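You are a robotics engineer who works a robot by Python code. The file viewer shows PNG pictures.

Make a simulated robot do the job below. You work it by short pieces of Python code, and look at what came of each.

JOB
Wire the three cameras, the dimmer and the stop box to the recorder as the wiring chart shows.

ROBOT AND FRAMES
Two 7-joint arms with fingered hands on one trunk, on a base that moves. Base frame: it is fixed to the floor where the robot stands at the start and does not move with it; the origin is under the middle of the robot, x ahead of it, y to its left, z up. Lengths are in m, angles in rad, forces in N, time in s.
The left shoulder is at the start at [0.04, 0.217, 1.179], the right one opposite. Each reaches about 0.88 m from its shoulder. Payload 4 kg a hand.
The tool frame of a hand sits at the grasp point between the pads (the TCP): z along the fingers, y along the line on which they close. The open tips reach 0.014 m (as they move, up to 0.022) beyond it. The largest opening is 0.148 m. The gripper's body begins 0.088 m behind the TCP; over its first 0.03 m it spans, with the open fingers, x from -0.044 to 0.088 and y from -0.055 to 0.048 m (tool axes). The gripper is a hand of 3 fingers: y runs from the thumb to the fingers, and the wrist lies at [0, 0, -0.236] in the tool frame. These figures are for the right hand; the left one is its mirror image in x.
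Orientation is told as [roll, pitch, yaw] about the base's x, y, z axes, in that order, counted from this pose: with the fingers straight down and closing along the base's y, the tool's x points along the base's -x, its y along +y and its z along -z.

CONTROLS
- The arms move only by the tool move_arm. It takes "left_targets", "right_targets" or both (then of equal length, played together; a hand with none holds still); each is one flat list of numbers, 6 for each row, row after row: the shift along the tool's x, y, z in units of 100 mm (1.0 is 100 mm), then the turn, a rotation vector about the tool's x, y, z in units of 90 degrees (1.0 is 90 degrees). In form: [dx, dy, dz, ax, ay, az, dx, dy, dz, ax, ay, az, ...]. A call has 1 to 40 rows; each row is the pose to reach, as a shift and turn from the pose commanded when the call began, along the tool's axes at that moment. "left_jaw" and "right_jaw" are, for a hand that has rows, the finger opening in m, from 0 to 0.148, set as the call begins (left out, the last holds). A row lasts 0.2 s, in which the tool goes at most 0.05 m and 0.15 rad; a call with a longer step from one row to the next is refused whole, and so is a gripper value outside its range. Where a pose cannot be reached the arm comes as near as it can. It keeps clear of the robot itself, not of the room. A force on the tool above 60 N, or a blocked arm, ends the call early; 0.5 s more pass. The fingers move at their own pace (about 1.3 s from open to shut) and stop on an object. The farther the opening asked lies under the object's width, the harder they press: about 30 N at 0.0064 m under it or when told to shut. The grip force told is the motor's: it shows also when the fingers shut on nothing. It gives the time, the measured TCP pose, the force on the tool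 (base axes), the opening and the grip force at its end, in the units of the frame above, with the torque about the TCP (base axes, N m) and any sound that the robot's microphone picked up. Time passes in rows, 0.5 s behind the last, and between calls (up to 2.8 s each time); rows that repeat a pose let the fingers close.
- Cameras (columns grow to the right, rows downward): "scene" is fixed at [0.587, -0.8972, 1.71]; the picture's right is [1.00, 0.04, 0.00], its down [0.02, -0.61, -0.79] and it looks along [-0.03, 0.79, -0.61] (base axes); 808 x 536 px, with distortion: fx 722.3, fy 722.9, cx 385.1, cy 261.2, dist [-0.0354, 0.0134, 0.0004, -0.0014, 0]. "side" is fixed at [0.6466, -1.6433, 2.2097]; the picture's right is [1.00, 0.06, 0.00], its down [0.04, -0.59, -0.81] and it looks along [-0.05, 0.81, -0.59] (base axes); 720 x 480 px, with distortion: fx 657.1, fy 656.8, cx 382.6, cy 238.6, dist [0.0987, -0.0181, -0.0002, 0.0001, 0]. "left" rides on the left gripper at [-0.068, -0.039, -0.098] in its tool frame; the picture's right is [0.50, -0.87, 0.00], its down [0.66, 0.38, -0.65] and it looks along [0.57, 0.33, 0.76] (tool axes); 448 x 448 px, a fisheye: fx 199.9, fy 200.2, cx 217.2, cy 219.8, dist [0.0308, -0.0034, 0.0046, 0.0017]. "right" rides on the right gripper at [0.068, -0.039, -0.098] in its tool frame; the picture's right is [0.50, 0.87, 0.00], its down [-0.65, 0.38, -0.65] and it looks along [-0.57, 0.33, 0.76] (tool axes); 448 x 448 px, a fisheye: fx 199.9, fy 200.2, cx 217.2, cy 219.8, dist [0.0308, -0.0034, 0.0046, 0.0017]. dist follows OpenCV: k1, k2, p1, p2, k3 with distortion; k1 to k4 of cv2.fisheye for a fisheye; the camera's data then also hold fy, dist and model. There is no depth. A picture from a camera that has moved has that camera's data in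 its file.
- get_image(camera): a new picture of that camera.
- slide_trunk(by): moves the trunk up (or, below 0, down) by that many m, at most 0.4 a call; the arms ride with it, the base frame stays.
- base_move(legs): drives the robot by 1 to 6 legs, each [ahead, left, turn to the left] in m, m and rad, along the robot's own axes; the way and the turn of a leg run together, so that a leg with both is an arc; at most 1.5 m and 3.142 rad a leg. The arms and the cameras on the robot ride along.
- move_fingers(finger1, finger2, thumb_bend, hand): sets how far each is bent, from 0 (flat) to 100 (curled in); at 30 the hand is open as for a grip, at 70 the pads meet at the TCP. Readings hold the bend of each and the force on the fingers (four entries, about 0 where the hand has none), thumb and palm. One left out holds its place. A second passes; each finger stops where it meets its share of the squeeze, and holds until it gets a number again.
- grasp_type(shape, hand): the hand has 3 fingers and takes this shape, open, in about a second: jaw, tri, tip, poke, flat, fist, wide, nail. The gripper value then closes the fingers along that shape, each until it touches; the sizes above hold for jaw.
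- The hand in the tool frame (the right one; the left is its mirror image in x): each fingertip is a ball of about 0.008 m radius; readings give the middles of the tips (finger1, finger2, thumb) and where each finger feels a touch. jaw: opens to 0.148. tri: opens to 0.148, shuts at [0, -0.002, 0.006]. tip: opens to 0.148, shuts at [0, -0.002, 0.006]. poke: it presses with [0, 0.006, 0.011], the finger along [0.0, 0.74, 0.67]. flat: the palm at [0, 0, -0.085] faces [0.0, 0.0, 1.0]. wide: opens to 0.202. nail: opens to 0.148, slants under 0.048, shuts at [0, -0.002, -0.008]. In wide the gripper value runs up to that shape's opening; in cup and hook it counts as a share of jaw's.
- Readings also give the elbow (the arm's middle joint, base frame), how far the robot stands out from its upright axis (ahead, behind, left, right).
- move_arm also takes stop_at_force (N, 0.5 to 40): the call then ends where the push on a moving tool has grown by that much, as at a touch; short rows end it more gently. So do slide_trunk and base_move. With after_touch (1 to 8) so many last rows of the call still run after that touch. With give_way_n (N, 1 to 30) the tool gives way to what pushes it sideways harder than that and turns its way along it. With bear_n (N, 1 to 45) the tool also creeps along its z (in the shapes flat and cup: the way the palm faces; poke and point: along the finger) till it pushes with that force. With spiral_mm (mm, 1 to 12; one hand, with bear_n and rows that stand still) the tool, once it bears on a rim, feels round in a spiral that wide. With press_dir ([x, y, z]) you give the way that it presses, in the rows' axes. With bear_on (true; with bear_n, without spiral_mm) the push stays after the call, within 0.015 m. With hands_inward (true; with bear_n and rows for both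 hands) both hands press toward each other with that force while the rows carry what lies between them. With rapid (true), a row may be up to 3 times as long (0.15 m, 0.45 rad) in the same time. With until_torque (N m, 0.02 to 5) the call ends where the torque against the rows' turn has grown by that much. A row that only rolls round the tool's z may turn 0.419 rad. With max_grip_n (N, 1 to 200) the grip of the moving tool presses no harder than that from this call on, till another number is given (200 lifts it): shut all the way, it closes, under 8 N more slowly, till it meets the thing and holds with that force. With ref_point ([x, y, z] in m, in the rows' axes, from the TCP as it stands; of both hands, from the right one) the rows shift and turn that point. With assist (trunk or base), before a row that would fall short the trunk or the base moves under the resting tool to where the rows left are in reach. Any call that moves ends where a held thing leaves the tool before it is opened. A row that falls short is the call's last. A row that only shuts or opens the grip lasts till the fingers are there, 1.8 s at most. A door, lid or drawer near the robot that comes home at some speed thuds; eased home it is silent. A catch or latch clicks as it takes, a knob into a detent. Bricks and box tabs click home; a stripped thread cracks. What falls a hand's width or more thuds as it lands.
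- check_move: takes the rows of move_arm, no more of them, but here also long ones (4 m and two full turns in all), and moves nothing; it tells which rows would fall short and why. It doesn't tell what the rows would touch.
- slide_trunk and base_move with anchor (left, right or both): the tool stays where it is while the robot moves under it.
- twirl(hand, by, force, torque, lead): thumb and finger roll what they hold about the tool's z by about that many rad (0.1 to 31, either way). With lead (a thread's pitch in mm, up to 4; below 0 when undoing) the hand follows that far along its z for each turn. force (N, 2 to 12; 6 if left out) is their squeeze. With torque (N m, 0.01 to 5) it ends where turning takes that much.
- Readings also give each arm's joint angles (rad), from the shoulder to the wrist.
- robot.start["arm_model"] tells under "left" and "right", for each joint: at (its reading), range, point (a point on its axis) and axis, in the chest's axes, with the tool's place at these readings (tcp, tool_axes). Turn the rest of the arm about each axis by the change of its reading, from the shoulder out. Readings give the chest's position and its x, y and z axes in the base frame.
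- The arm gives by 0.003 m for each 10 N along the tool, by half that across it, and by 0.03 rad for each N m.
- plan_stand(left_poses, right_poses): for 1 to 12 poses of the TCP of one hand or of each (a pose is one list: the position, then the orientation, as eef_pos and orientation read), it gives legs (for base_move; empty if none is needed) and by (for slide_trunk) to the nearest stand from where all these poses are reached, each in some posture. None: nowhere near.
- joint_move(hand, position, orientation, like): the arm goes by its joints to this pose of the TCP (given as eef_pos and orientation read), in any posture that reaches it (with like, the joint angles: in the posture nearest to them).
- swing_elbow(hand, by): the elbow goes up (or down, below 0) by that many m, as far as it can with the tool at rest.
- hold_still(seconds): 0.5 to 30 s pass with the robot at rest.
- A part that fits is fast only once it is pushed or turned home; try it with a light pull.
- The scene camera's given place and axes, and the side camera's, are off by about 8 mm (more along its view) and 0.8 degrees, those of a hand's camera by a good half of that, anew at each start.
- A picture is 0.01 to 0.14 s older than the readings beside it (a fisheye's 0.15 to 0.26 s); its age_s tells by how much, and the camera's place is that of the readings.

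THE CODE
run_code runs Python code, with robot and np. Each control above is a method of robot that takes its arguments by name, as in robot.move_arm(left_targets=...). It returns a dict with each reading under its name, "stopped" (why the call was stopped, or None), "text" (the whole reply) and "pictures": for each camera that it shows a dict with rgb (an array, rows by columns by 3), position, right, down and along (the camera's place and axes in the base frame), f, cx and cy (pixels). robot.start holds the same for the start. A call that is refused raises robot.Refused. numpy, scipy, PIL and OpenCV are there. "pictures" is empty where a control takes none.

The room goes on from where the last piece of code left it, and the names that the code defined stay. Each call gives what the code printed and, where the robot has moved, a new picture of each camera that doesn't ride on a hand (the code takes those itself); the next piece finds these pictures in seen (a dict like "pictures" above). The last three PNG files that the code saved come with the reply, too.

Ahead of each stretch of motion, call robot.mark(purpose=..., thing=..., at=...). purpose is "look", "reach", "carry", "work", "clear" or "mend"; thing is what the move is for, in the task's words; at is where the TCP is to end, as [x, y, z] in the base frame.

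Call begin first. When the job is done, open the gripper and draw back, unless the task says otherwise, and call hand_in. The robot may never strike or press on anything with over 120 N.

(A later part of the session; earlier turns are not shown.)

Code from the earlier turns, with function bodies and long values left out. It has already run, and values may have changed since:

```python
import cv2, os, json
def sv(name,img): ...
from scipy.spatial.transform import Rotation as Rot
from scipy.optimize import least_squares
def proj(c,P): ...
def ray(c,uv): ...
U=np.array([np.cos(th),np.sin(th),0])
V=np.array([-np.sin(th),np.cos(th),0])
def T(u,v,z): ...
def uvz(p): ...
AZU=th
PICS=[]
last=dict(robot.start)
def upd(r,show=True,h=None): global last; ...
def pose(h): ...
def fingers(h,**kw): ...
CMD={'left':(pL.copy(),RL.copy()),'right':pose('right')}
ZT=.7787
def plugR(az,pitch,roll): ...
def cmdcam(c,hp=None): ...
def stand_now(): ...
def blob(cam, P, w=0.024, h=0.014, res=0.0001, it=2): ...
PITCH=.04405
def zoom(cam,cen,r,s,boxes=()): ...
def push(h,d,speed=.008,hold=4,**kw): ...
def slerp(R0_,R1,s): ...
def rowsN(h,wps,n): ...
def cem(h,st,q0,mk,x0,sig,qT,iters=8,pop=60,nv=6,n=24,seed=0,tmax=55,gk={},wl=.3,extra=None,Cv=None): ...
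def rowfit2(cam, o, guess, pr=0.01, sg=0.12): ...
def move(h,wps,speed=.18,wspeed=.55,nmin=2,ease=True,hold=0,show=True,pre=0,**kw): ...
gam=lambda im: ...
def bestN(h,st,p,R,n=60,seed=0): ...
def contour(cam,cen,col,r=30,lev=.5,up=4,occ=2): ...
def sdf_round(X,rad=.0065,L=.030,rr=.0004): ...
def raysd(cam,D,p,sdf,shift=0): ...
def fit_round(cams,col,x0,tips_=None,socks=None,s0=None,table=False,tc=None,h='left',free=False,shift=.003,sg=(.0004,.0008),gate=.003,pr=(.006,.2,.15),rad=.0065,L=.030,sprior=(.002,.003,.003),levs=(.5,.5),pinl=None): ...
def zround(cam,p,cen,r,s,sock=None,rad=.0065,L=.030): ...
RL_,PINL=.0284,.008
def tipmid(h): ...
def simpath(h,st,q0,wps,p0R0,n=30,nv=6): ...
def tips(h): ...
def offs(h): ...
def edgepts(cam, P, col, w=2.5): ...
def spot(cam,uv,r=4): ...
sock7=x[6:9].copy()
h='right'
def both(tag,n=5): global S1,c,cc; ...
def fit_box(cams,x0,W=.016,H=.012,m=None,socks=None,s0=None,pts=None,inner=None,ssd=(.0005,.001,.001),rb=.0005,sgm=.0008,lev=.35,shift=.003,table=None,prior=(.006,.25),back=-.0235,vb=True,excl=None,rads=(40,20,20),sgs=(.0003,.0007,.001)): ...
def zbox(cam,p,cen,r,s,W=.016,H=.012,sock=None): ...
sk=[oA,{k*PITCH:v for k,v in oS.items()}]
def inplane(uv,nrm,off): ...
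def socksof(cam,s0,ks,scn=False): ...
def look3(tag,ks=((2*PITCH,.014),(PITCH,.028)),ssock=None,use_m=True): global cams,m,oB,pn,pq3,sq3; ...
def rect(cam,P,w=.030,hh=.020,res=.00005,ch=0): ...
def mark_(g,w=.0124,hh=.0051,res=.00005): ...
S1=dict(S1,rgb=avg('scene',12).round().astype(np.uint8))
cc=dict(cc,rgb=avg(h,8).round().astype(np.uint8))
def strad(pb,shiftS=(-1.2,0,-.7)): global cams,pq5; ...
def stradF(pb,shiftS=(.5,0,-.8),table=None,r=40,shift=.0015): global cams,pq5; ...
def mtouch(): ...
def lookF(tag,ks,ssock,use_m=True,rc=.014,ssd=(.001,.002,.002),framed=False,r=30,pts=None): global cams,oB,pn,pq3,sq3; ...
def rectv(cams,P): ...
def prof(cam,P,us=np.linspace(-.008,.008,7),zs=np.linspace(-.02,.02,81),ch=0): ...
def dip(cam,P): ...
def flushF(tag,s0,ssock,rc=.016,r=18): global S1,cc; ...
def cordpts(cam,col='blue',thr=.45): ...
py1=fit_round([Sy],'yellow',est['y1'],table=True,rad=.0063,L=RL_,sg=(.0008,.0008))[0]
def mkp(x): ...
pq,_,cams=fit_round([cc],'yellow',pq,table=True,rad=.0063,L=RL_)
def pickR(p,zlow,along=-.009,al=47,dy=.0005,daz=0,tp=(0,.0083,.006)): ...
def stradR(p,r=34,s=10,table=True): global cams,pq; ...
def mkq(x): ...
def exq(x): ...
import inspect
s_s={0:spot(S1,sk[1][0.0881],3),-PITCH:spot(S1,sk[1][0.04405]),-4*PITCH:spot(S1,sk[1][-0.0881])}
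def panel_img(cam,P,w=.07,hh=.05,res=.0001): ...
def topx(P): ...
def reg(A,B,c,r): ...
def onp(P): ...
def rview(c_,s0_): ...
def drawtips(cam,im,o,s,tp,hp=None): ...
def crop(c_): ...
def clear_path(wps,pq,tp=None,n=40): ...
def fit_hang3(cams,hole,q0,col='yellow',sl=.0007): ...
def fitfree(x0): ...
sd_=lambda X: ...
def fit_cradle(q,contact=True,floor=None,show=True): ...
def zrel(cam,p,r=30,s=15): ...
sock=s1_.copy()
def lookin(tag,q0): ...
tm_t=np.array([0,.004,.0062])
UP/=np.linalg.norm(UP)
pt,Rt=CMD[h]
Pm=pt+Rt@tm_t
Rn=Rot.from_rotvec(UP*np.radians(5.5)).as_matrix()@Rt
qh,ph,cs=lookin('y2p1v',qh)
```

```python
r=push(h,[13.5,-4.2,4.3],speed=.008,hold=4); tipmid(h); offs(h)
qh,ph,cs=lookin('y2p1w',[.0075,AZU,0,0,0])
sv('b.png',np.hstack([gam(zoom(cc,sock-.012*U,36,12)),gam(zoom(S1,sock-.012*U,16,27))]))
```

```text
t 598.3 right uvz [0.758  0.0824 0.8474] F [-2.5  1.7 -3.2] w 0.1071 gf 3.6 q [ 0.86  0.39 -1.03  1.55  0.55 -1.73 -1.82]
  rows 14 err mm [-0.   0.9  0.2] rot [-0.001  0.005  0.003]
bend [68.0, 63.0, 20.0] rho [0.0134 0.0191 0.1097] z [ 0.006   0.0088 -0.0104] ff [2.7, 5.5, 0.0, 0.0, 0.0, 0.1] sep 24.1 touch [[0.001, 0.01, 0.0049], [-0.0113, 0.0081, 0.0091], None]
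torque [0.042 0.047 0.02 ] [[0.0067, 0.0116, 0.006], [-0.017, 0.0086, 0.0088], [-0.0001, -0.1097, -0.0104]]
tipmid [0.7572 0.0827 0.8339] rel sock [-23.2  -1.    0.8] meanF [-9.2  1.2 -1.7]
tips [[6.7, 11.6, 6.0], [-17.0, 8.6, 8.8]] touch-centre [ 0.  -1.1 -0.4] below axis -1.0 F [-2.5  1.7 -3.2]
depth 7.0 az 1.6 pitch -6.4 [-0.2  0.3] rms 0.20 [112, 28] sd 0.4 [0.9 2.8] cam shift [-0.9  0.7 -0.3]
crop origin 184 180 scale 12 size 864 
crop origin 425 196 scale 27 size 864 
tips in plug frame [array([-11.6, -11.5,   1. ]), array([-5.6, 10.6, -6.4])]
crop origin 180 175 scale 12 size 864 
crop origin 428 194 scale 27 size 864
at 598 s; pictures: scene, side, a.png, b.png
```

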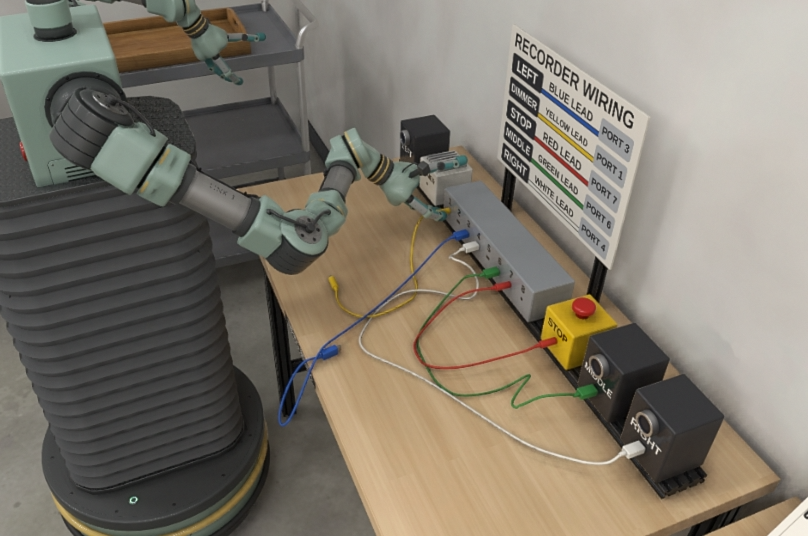

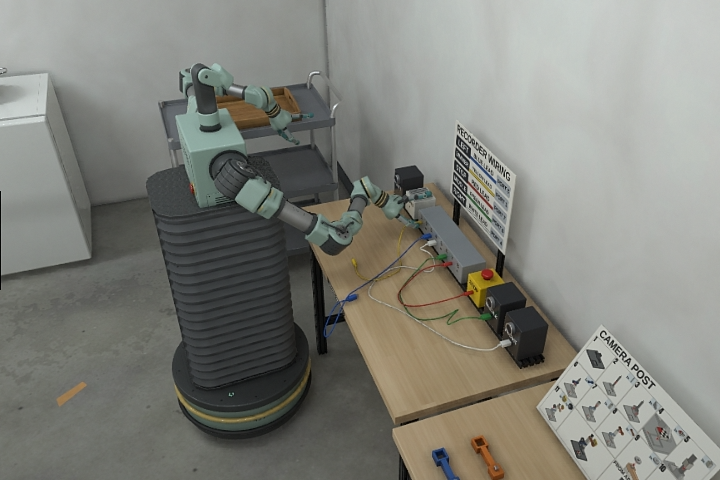

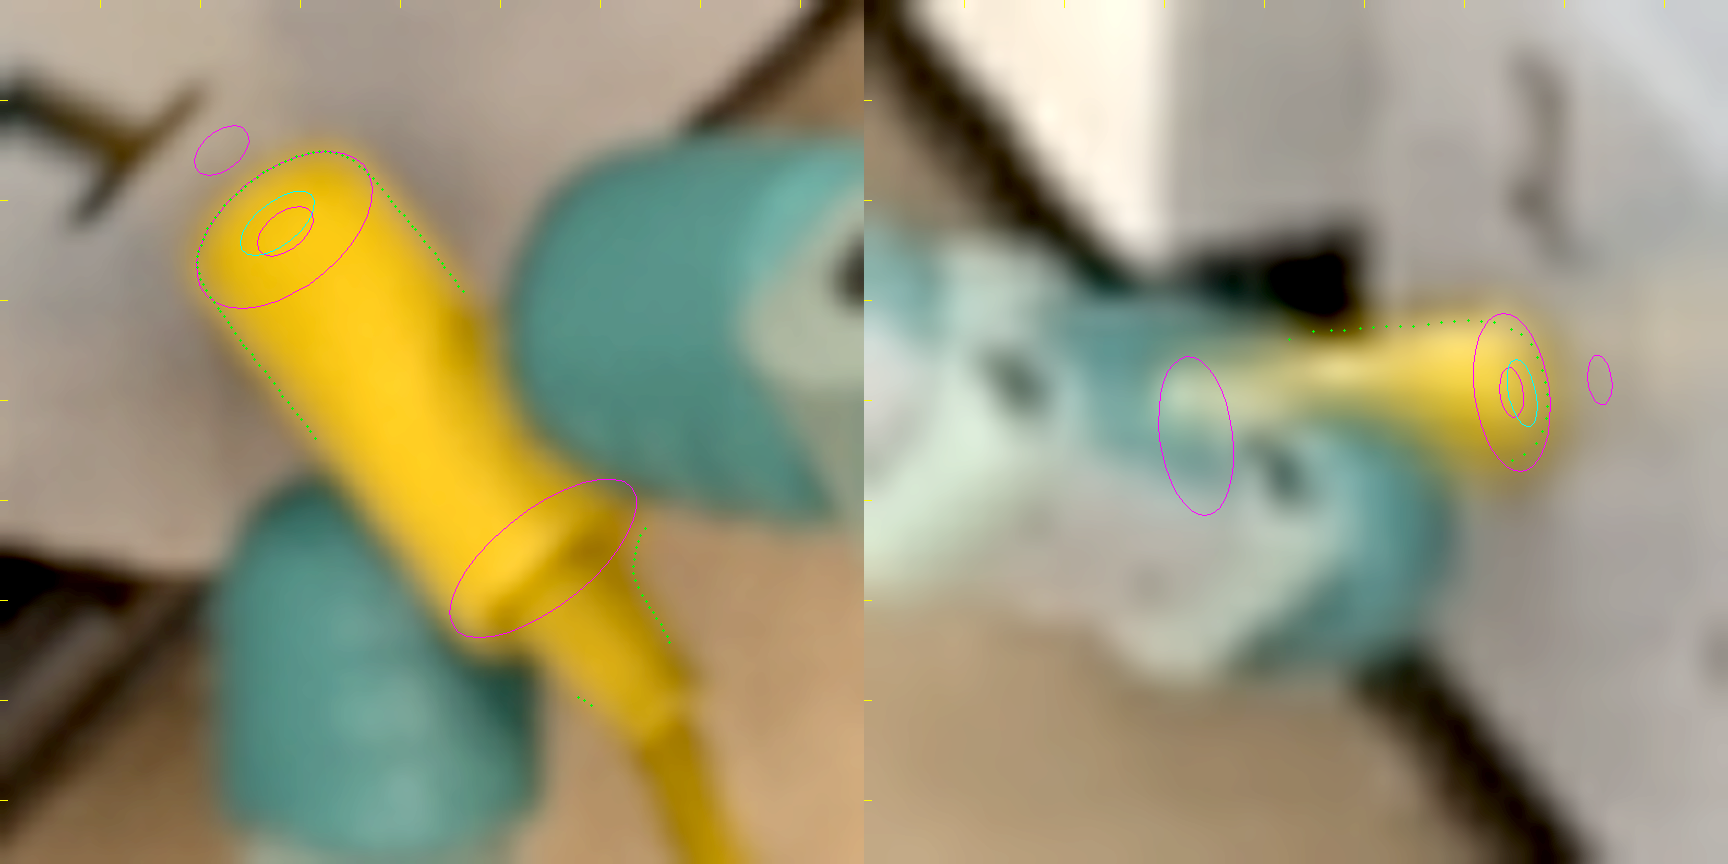

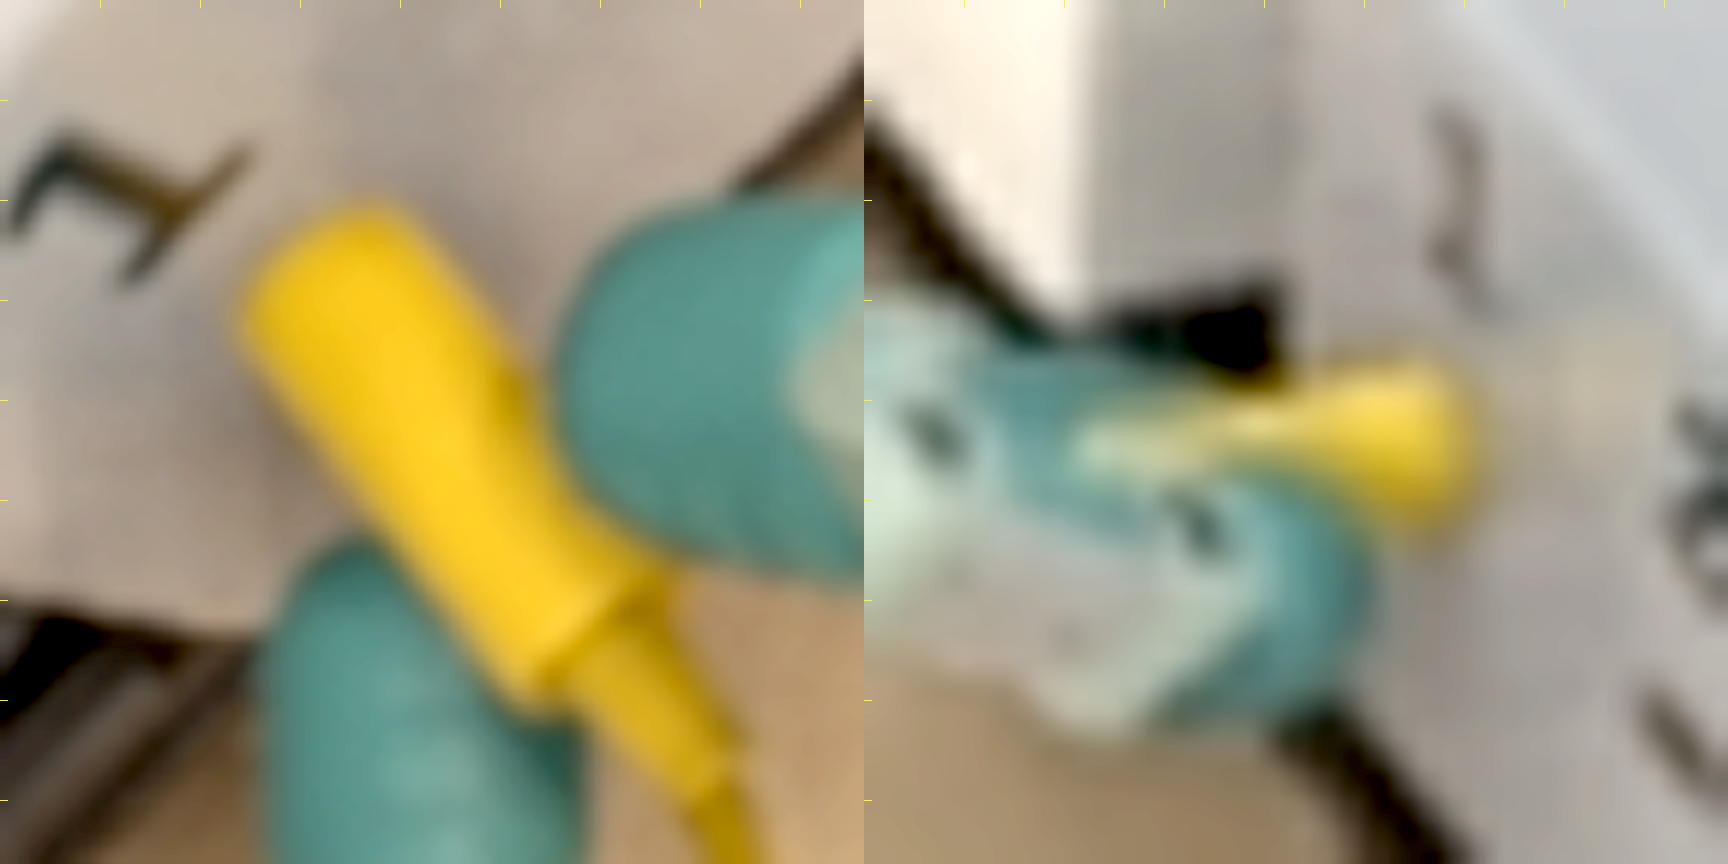

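```python
def depthfit(c_,s_,hole_px,col,hand,front=True):
    d_=ray(c_,np.array(hole_px)[None])[0]; cT=dict(c_,position=s_-d_*np.linalg.norm(s_-c_['position']))
    mk_=lambda q:np.r_[s_+q[1]*V+plugR(AZU+q[2],0,0)[:,0]*(-RL_/2-q[0]),AZU+q[2],0,0]
    q=np.zeros(4); P=edgepts(cT,contour(cT,mk_(q)[:3],col,r=45 if hand else 24,lev=.35,occ=3 if hand else 2),col,2.5 if hand else 2); D=ray(cT,P); sd_=lambda X:sdf_round(X,.0063,RL_)
    for g in (.003,.0015):
        d0,xx=raysd(cT,D,mk_(q),sd_,0); sel=(np.abs(d0-q[3])<g)&(xx>-.003)
        so=least_squares(lambda q:np.r_[(raysd(cT,D[sel],mk_(q),sd_,0)[0]-q[3])/.001,q[1]/.0005,q[2]/.02,q[3]/.0004],q,x_scale=[.001,.001,.02,.001],loss='soft_l1'); q=so.x
    print(col,'gap %.2f'%(q[0]*1e3),'dv %.2f bias %.2f'%(q[1]*1e3,q[3]*1e3),'n',sel.sum(),'rms %.2f'%np.sqrt(np.mean(so.fun**2))); return q
b2_=blob(cc,sock-PITCH*V,it=4); depthfit(cc,sock,proj(cc,b2_[1]+PITCH*V)[0],'yellow',True); depthfit(S1,sock,sk[1][0.0881],'yellow',False)
for i in (188,189):
    c_=cmdcam(PICS[i])
    try:
        b8=blob(c_,sock7-PITCH*V,it=4); print(PICS[i]['tag'],uvz(b8[1]-sock7)); depthfit(c_,sock7,proj(c_,b8[1]+PITCH*V)[0],'red',True)
    except Exception as e: print(e)
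o=dict(s_s); o[-7*PITCH]=spot(S1,proj(S1,sock-7*PITCH*V)[0]+(s_s[-4*PITCH]-proj(S1,sock-4*PITCH*V)[0]),3); sS=rowfit2(S1,o,sock)
ks=np.array(list(o)); res=np.array(list(o.values()))-proj(S1,sS+ks[:,None]*V); print(res)
px7=proj(S1,sS-6*PITCH*V)[0]+res[2]/3+res[3]*2/3; depthfit(S1,sock-6*PITCH*V,px7,'red',False)
```

```text
yellow gap -0.12 dv -0.07 bias -0.08 n 90 rms 0.08
yellow gap 0.46 dv 0.87 bias 0.12 n 27 rms 0.63
p7 p2 [-0.     -0.0401 -0.008 ]
red gap -5.78 dv -0.81 bias 0.16 n 73 rms 0.25
p7 pull [ 0.     -0.0442  0.0019]
red gap -0.22 dv -0.08 bias -0.11 n 104 rms 0.10
socket [0.7797 0.0835 0.8313] dir [ 0.0017 -0.0013] rms 0.33 sd mm [0.71 8.92 6.01]
[[ 0.0767  0.0276]
 [-0.1015 -0.0564]
 [-0.1494 -0.0343]
 [-0.1978 -0.0981]]
red gap -0.13 dv 0.93 bias -0.33 n 45 rms 0.36
at 598 s; pictures: none, as the robot has not moved
```

```python
robot.mark(purpose='work',thing='light pull on the yellow plug in port 1',at=[float(a) for a in CMD[h][0]-.009*U])
r=push(h,[-9,0.5,-4],speed=.012,hold=3); tipmid(h); offs(h)
both('y2pull',8); b2_=blob(cc,sock-PITCH*V,it=4); depthfit(cc,sock,proj(cc,b2_[1]+PITCH*V)[0],'yellow',True); depthfit(S1,sock,sk[1][0.0881],'yellow',False)
sv('b.png',np.hstack([gam(zoom(cc,sock-.012*U,36,12)),gam(zoom(S1,sock-.012*U,16,27))])); sv('c.png',gam(zoom(S1,T(.55,-.03,.78),110,4)))
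```

```text
t 600.0 right uvz [0.7513 0.0817 0.8431] F [ 2.8  1.2 -1.5] w 0.1053 gf 3.2 q [ 0.84  0.39 -1.03  1.58  0.55 -1.75 -1.81]
  rows 8 err mm [ 2.2 -0.2 -0.1] rot [-0.002 -0.001 -0.001]
bend [69.0, 64.0, 20.0] rho [0.0118 0.018  0.1097] z [ 0.0051  0.0082 -0.0104] ff [2.7, 4.0, 0.0, 0.0, 0.1, 0.0] sep 25.4 touch [[0.0008, 0.0085, 0.0047], [-0.0106, 0.0039, 0.0083], None]
torque [-0.049 -0.012  0.01 ] [[0.0077, 0.009, 0.0051], [-0.0172, 0.0052, 0.0082], [-0.0001, -0.1097, -0.0104]]
tipmid [0.7519 0.0826 0.8323] rel sock [-28.5  -1.1  -0.8] meanF [ 2.3  0.8 -1.3]
tips [[7.7, 9.0, 5.1], [-17.2, 5.2, 8.2]] touch-centre [-0.1 -0.9 -0.1] below axis -0.8 F [ 2.8  1.2 -1.5]
yellow gap -0.14 dv 1.04 bias -0.04 n 106 rms 0.23
yellow gap 0.23 dv 0.95 bias -0.15 n 36 rms 0.48
crop origin 171 165 scale 12 size 864 
crop origin 428 194 scale 27 size 864 
crop origin 257 175 scale 4 size 880
at 600 s; pictures: scene, side, b.png, c.png
```

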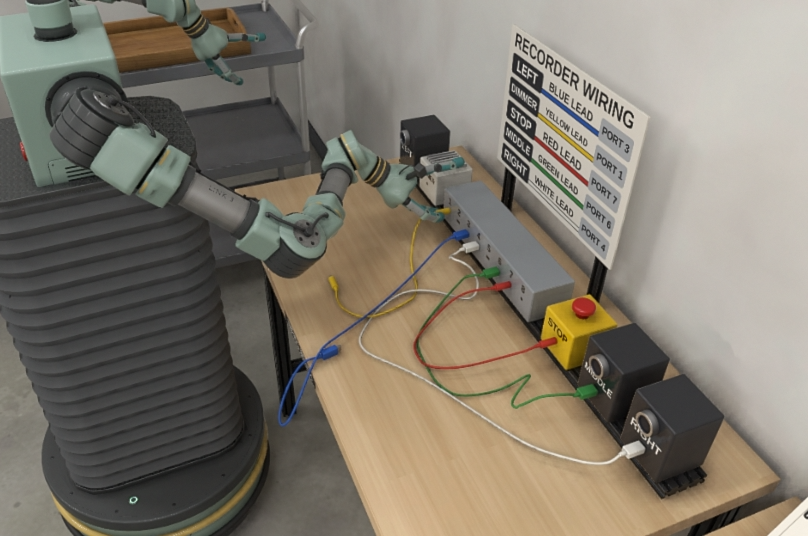

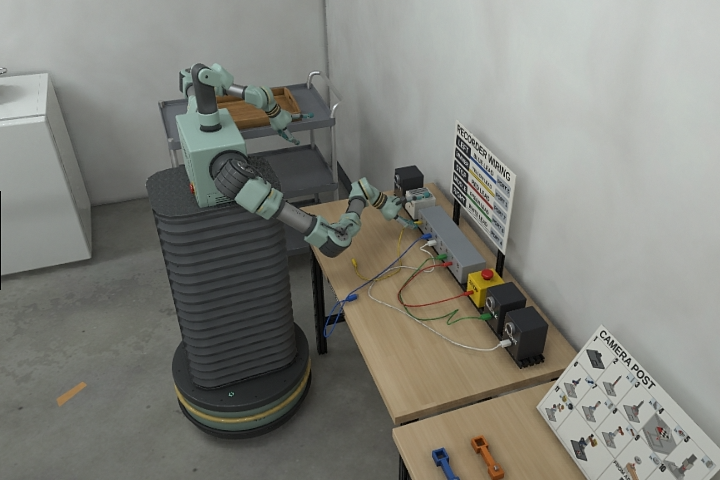

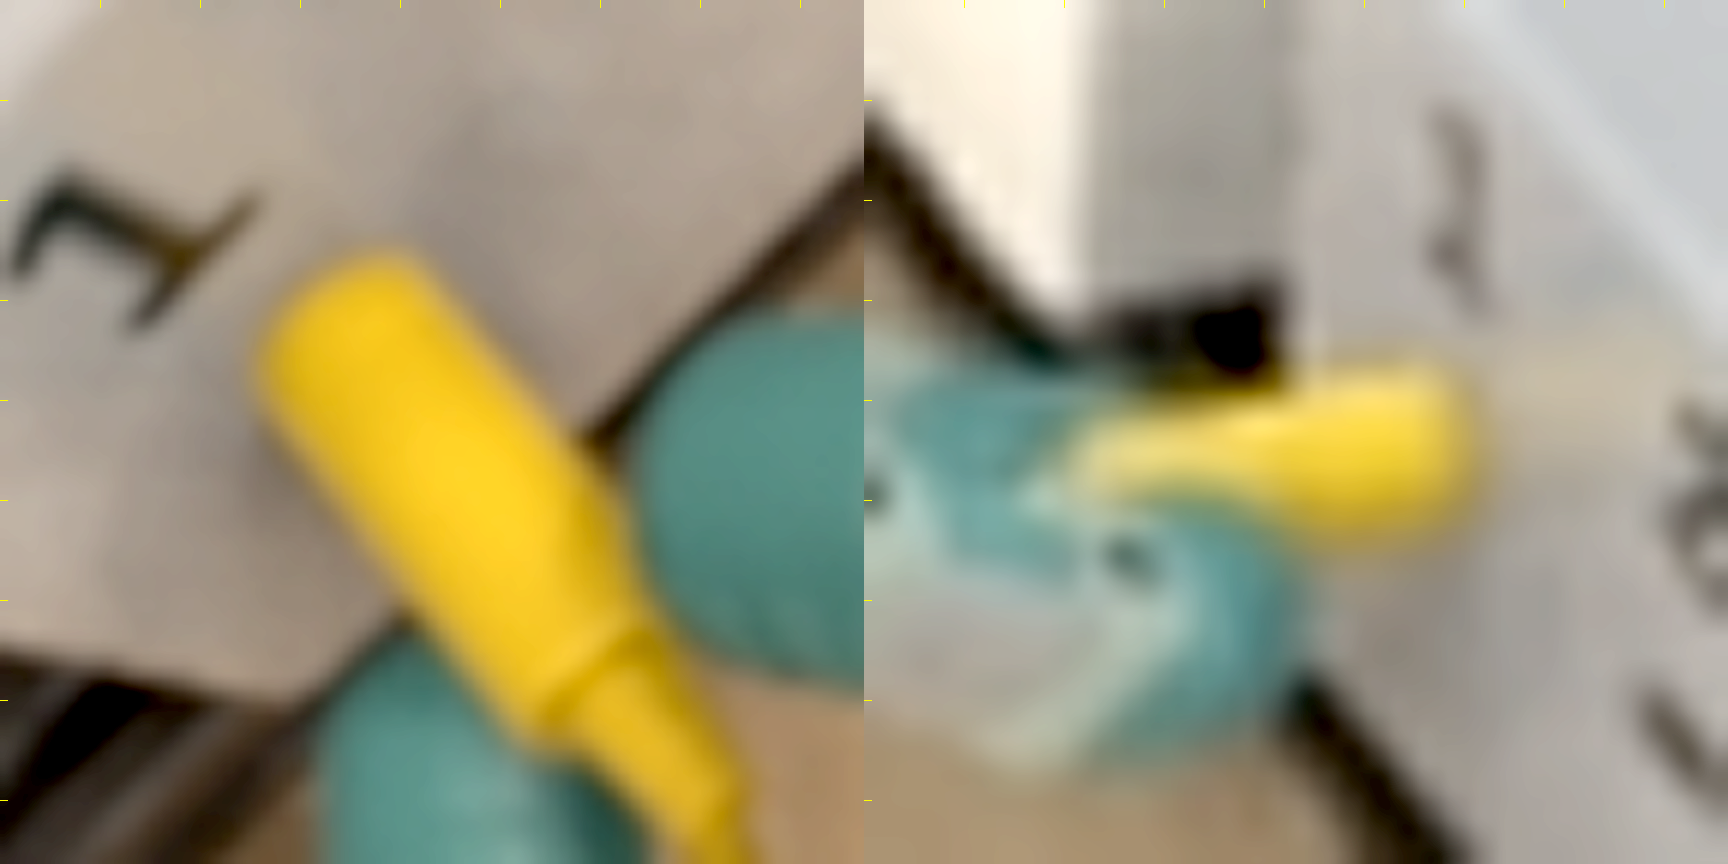

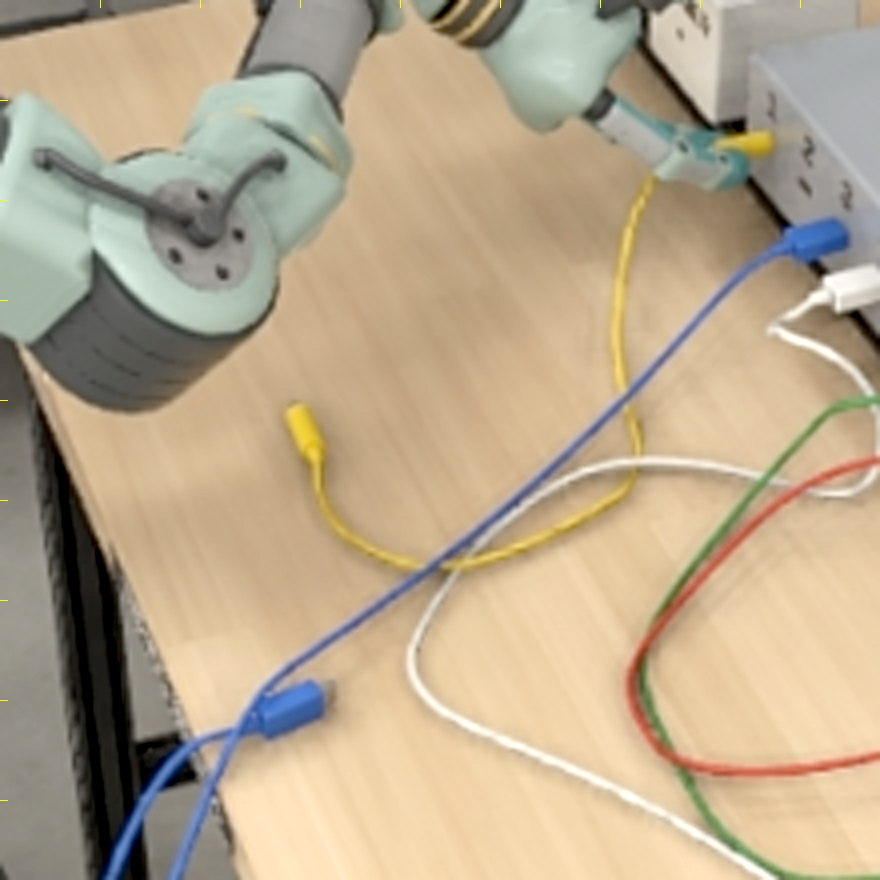

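```python
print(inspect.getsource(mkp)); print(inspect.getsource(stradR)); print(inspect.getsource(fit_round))
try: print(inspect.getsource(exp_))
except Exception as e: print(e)
print(uvz(py1[:3]),np.degrees(py1[3]-AZU))
sv('a.png',zround(S1,py1,py1[:3],20,22,rad=.0063,L=RL_))
```

```text
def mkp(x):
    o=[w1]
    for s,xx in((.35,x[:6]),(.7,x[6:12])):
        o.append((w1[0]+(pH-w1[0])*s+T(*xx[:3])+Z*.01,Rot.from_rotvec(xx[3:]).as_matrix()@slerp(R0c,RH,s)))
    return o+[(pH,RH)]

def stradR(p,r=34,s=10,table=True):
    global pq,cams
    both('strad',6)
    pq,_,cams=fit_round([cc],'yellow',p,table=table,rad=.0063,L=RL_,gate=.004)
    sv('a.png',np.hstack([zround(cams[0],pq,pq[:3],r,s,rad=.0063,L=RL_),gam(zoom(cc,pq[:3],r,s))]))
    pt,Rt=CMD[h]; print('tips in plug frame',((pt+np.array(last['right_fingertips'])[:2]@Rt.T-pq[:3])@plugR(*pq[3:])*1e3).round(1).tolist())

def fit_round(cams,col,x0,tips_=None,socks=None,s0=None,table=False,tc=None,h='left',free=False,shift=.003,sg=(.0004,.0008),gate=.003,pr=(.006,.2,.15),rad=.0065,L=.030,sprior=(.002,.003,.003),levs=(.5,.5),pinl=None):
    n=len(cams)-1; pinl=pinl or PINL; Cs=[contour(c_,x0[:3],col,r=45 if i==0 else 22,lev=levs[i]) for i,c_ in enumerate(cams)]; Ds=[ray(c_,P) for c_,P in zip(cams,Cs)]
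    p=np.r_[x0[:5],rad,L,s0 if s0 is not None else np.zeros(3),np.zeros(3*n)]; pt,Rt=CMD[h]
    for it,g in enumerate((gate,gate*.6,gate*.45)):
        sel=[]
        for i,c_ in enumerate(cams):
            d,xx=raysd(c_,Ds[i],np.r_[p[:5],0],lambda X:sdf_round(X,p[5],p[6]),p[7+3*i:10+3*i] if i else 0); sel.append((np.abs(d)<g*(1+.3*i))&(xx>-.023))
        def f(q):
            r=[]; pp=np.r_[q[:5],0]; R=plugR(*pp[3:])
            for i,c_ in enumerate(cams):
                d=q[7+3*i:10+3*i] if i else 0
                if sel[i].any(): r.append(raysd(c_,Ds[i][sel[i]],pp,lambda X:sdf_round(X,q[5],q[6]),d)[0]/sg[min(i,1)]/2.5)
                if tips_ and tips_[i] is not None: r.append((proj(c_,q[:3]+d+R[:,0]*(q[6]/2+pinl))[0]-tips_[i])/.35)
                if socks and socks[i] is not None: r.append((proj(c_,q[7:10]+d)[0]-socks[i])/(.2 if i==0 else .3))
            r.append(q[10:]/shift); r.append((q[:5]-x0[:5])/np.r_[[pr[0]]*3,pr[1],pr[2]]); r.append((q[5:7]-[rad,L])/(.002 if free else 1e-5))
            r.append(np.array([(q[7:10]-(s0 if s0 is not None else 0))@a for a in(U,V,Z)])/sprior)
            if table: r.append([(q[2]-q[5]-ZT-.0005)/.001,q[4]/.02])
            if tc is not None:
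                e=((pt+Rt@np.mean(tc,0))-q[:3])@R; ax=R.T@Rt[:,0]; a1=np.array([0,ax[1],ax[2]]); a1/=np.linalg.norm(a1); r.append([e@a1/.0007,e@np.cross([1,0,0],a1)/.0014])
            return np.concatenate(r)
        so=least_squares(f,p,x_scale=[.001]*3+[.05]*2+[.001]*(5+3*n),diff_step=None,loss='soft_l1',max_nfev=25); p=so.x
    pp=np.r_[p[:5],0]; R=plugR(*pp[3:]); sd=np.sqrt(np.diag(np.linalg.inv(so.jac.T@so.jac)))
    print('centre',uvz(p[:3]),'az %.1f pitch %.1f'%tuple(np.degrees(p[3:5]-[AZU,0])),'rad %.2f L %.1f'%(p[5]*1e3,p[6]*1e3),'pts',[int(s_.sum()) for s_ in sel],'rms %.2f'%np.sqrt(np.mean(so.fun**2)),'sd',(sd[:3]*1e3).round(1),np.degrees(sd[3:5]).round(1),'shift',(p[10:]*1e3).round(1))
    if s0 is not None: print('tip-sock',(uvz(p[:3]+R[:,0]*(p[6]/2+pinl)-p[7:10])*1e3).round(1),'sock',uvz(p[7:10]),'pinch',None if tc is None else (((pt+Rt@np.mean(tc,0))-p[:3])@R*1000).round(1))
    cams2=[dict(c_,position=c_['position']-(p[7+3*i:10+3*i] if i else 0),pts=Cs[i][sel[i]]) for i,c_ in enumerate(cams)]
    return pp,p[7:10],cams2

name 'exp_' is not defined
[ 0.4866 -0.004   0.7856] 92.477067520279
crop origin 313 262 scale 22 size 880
at 600 s; pictures: a.png
```

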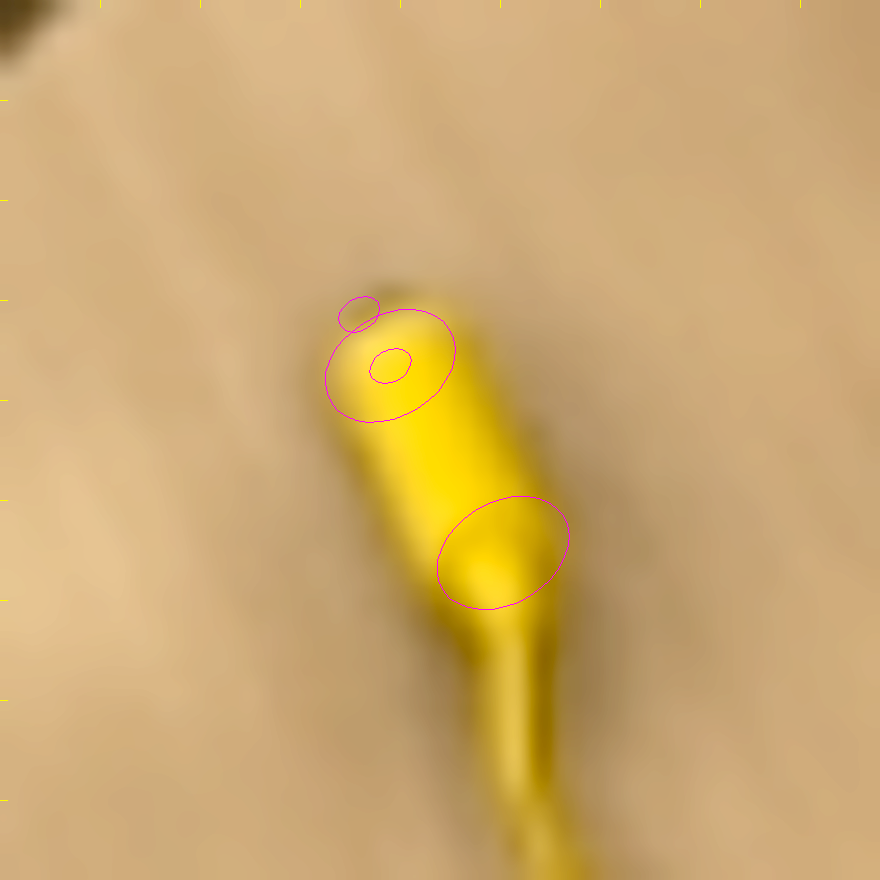

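```python
p_,_,cs_=fit_round([S1],'yellow',py1,table=True,rad=.0063,L=RL_,gate=.004,sg=(.0008,.0008),h=h); py1=p_.copy(); py1[:3]+=T(0,.003,0)
azp=np.degrees(py1[3]-AZU); print(azp)
pH,RH=pickR(py1,.034,along=-.028,al=46,dy=0,daz=min(0,83-azp),tp=(0,.0069,.0058)); print(uvz(pH)); st=stand_now(); print(bestN(h,st,pH,RH))
p0,R0c=CMD[h]; w1=(p0+.024*UP-.014*U+.002*V,R0c); q0=np.array(last[h+'_joint angles'])
def exp_(x):
    P=np.array([uvz(p) for p,R in mkp(x)[1:3]]); return 600*np.sum(np.clip(P[:,2]-.91,0,None)**2+np.clip(.84-P[:,2],0,None)**2)
xp,mu_,Cv_=cem(h,st,q0,mkp,np.zeros(12),[.025]*3+[.2]*3+[.025]*3+[.2]*3,qT=np.array([1.0,1.1,-1.5,1.7,-1.0,.8,-1.6]),iters=10,gk=dict(umax=.765,ztop=.89,zmin=.812,headskip=3,tailskip=3),wl=.6,extra=exp_,tmax=45)
print(xp.round(3))
for n_ in (20,24,28): simpath(h,st,q0,mkp(xp),CMD[h],n=n_)
```

```text
centre [ 0.4864 -0.0055  0.7855] az 87.9 pitch 0.2 rad 6.30 L 28.4 pts [63] rms 0.28 sd [0.4 1.4 1. ] [1.7 1.1] shift []
87.8738543807742
[ 0.4855 -0.0298  0.8217]
{1: (0.75, [0.37, 1.16, -0.63, 1.76, -1.58, 1.25, -1.59]), -1: (0.6, [0.4, 1.18, -0.68, 1.76, 2.26, -1.22, 2.22])}
9 best 2.44 flip 1.00 step 0.12 L 3.2 popflip 0.99
[-0.023  0.011  0.001  0.155 -0.184 -0.107 -0.028 -0.02   0.     0.332 -0.097 -0.104]
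  end [ 1.13  1.31 -1.66  1.8  -1.11  0.86 -1.68] sign [1 1 1 1 1 1] step 0.17 min|q6| [0.01 0.01 0.01 0.01 0.01 0.01] margin [0.3 0.3 0.3 0.3 0.3 0.3] err 0.0000 T 3.2
  end [ 1.11  1.31 -1.64  1.8  -1.12  0.87 -1.68] sign [1 1 1 1 1 1] step 0.15 min|q6| [0.02 0.02 0.02 0.02 0.02 0.02] margin [0.3 0.3 0.3 0.3 0.3 0.3] err 0.0000 T 3.2
  end [ 1.1   1.31 -1.62  1.8  -1.12  0.87 -1.67] sign [1 1 1 1 1 1] step 0.13 min|q6| [0.03 0.03 0.04 0.03 0.03 0.03] margin [0.3 0.3 0.3 0.3 0.3 0.3] err 0.0000 T 3.2
at 600 s; pictures: none, as the robot has not moved
```

```python
def poly(P,n=8):
    P=np.array([T(*p) for p in P]); return np.concatenate([np.linspace(a,b,n) for a,b in zip(P[:-1],P[1:])])
CY=poly([(.752,.083,.833),(.72,.08,.828),(.69,.065,.81),(.66,.04,.79),(.63,0,.782)]); CB=poly([(.78,-.003,.833),(.745,-.003,.833),(.70,-.01,.825),(.65,-.03,.808),(.6,-.06,.795),(.5,-.11,.788)])
def cordclear(X,cords):
    p0_,R0_=CMD[h]; out=[]
    K=np.array([[.016,.008,.006],[-.018,.008,.006],[.045,.027,-.04],[-.045,.027,-.04],[.03,.018,-.01],[-.03,.018,-.01],[.068,-.039,-.098],[0,0,-.11],[0,0,-.236]]); rr=np.array([.009,.009,.012,.012,.011,.011,.025,.05,.05])
    for x in X:
        p=p0_+R0_@x[:3]/10; R=R0_@Rot.from_rotvec(x[3:]*np.pi/2).as_matrix(); W=p+K@R.T
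        out.append([(np.linalg.norm(W[:,None]-c_[None],axis=2).min(1)-rr).min() for c_ in cords]+[(W[:,2]-rr).min()-ZT])
    return (np.array(out)*1e3).round(0)
X,L_=rowsN(h,mkp(xp),26); print(cordclear(X,[CY,CB]).T)
d=np.diff(np.r_[np.zeros((1,6)),X],axis=0); print('max step',np.linalg.norm(d[:,:3],axis=1).max()/10,np.linalg.norm(d[:,3:],axis=1).max()*np.pi/2)
print(robot.check_move(right_targets=[float(a) for a in X.ravel()])['text'][:300])
```

```text
[[  9.  18.  26.  31.  35.  43.  50.  57.  63.  66.  68.  71.  76.  83.  90.  96. 100. 105. 110. 114. 118. 120. 121. 122. 122. 122.]
 [ 56.  65.  72.  76.  76.  74.  74.  72.  70.  68.  66.  63.  56.  50.  46.  42.  39.  37.  35.  33.  32.  31.  31.  31.  30.  30.]
 [ 45.  55.  62.  65.  66.  64.  61.  56.  53.  51.  49.  48.  46.  44.  42.  39.  36.  33.  31.  29.  28.  27.  26.  26.  25.  24.]]
max step 0.022573858905804236 0.09847643423548355
every row is in reach
right fingertips at the last pose, as now bent (base frame): [[0.465, 0.166, 0.813], [0.441, 0.165, 0.813], [0.438, 0.233, 0.91]]
at 600 s; pictures: scene, side
```

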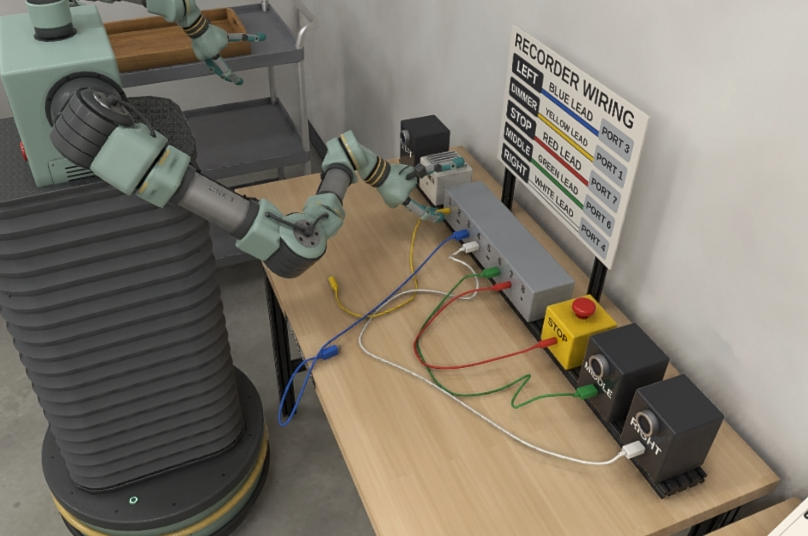

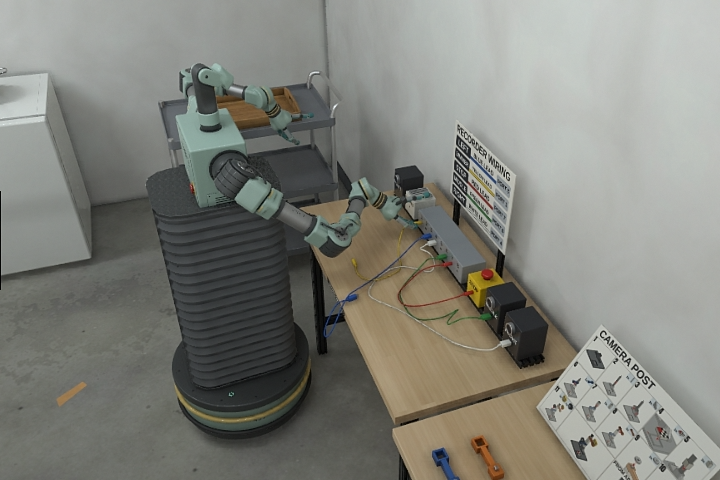

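```python
robot.mark(purpose='clear',thing='yellow plug in port 1',at=[float(a) for a in w1[0]])
r=fingers(h,finger1=65,finger2=62)
robot.mark(purpose='reach',thing='yellow lead, plug for the dimmer',at=[float(a) for a in pH])
X2=np.r_[X[:1]*.35,X]
r=upd(robot.move_arm(right_targets=[float(a) for a in X2.ravel()]),h=h); CMD[h]=(pH,RH) if not r['stopped'] else pose(h); tips(h)
stradR(py1)
sv('b.png',cv2.resize(cc['rgb'],None,fx=2,fy=2,interpolation=cv2.INTER_CUBIC))
depthfit(S1,sock,sk[1][0.0881],'yellow',False)
```

```text
bend [65.0, 62.0, 20.0] rho [0.0175 0.0235 0.1097] z [ 0.0055  0.0066 -0.0104] ff [0.0, 0.1, 0.0, 0.0, 0.0, 0.1] sep 35.5 touch None
t 607.1 right uvz [ 0.4878 -0.0318  0.8237] F [ 0.2 -0.1  0.1] w 0.1057 gf 0.1 q [ 1.25  1.3  -1.82  1.79 -1.04  0.82 -1.71]
bend [65.0, 62.0, 20.0] rho [0.0175 0.022  0.1097] z [ 0.0055  0.0062 -0.0104] ff [0.1, 0.0, 0.0, 0.0, 0.0, 0.1] sep 34.6 touch None
centre [ 0.4865 -0.0003  0.7851] az 87.2 pitch -0.1 rad 6.30 L 28.4 pts [116] rms 0.27 sd [0.7 0.5 1. ] [1.1 1. ] shift []
crop origin 188 152 scale 10 size 680 
crop origin 188 152 scale 10 size 680 
tips in plug frame [[-32.8, -15.5, 26.5], [-31.1, 19.0, 24.6]]
yellow gap 0.40 dv 0.76 bias -0.21 n 41 rms 0.42
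at 607 s; pictures: scene, side, a.png, b.png
```

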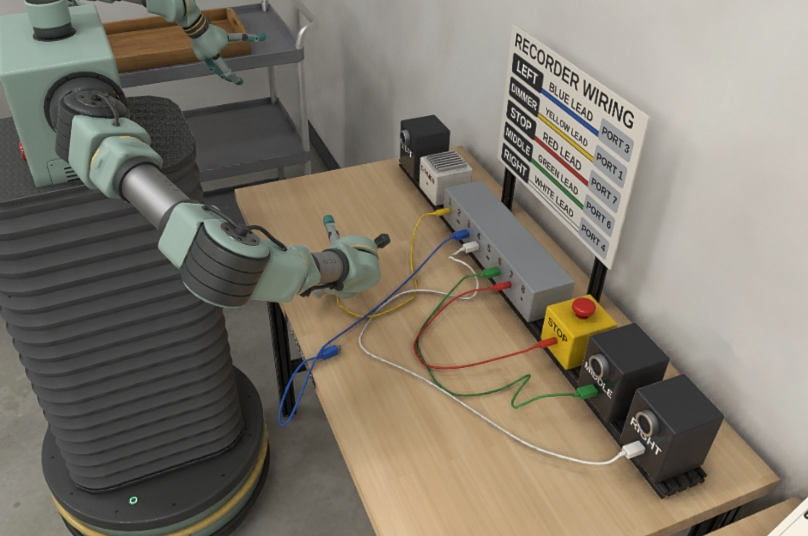

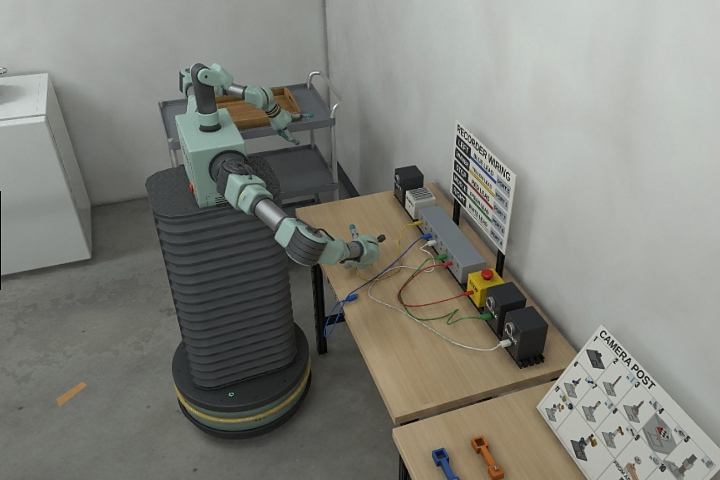

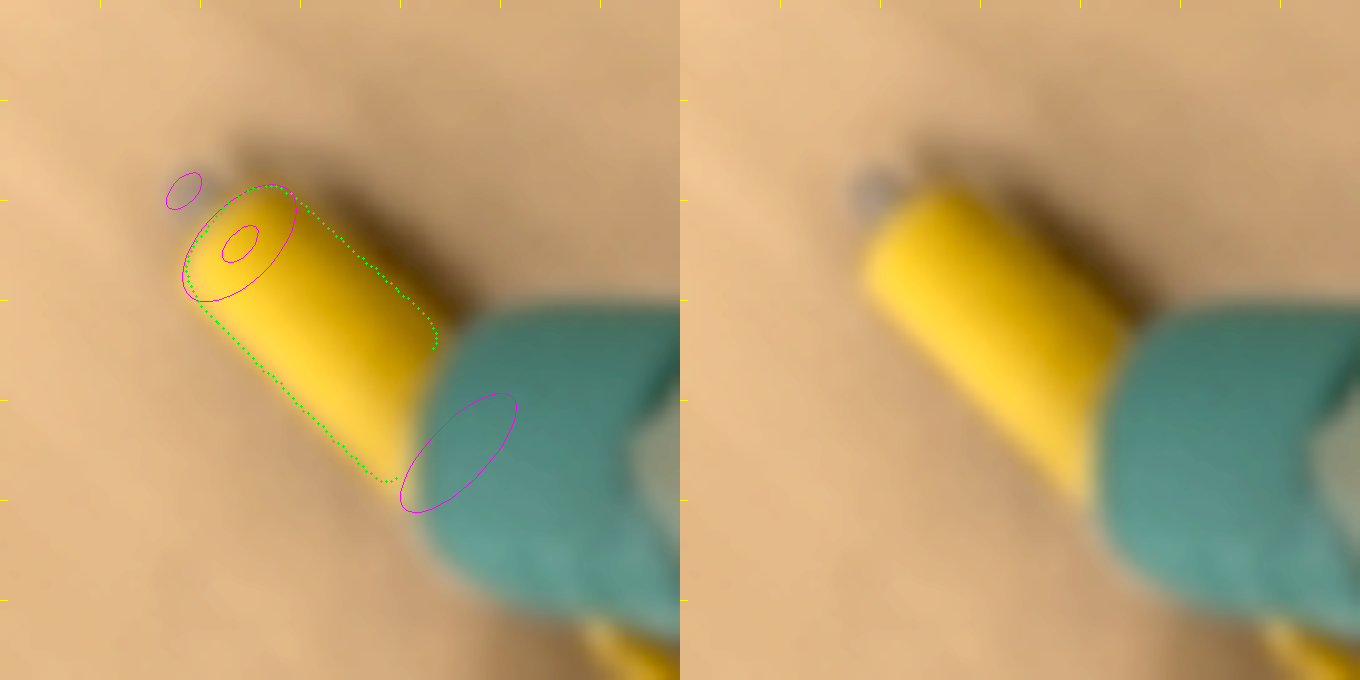

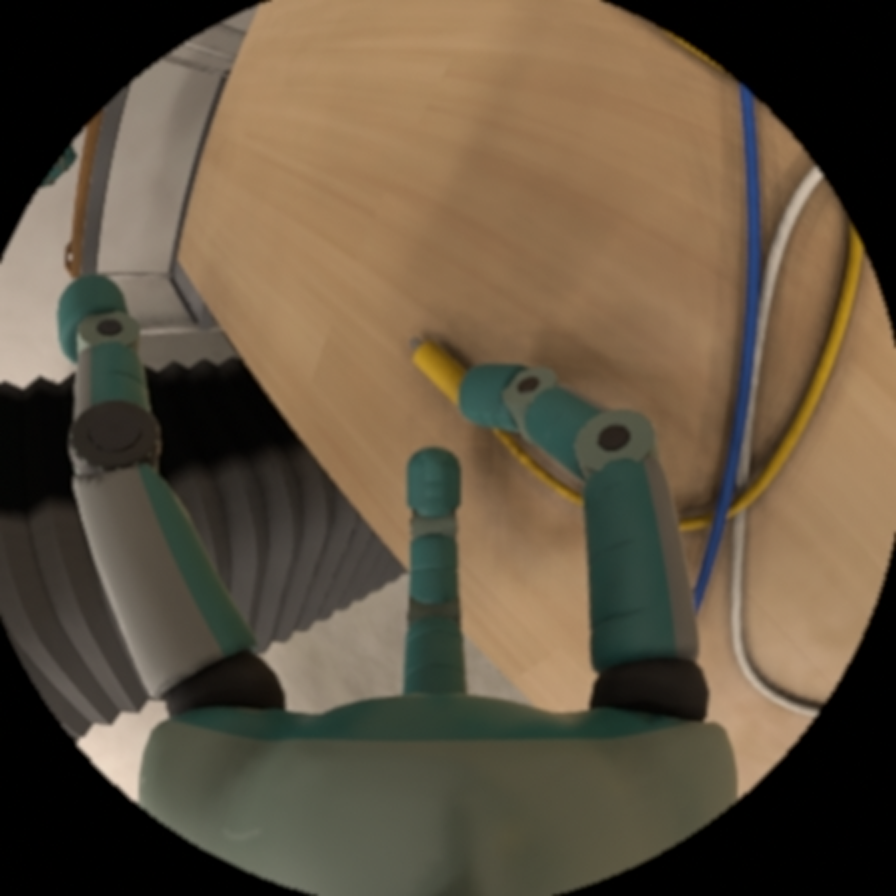

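```python
py1=pq.copy(); cc_hov=cc
r=fingers(h,finger1=66,finger2=66)
tp66=(0,.0075,.0059)
pP,RP=pickR(py1,.0095,along=-.0225,al=46,dy=0,daz=0,tp=tp66); print(uvz(pP))
robot.mark(purpose='reach',thing='strain relief of the yellow plug for the dimmer',at=[float(a) for a in pP])
mid=(pP+T(0,-.002,.011),slerp(CMD[h][1],RP,.9))
r=move(h,[mid,(pP,RP)],speed=.025,wspeed=.2,hold=2,max_grip_n=5); tips(h)
stradR(py1); print(last[h+'_fingertips'])
```

```text
bend [66.0, 66.0, 20.0] rho [0.0168 0.0165 0.1097] z [ 0.0064  0.006  -0.0104] ff [0.1, 0.0, 0.1, 0.0, 0.0, 0.0] sep 28.8 touch None
[ 0.4854 -0.0218  0.7977]
t 609.6 right uvz [ 0.4868 -0.0227  0.8004] F [-0.2 -0.4  0.5] w 0.1047 gf 0.1 q [ 1.2   1.23 -1.81  1.72 -1.02  0.85 -1.82]
  rows 8 err mm [ 1.4 -0.9  2.7] rot [-0.001  0.003 -0.   ]
bend [66.0, 66.0, 20.0] rho [0.0168 0.0165 0.1097] z [ 0.0064  0.006  -0.0104] ff [0.0, 0.0, 0.0, 0.0, 0.0, 0.0] sep 28.8 touch None
centre [0.4869 0.0004 0.7855] az 85.3 pitch -0.0 rad 6.30 L 28.4 pts [173] rms 0.26 sd [0.6 0.4 0.7] [0.9 1. ] shift []
crop origin 176 157 scale 10 size 680 
crop origin 176 157 scale 10 size 680 
tips in plug frame [[-22.8, -15.1, 1.8], [-24.3, 13.7, 1.8]]
[[0.0147, 0.0082, 0.0064], [-0.0141, 0.0085, 0.006], [-0.0001, -0.1097, -0.0104]]
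at 610 s; pictures: scene, side, a.png
```

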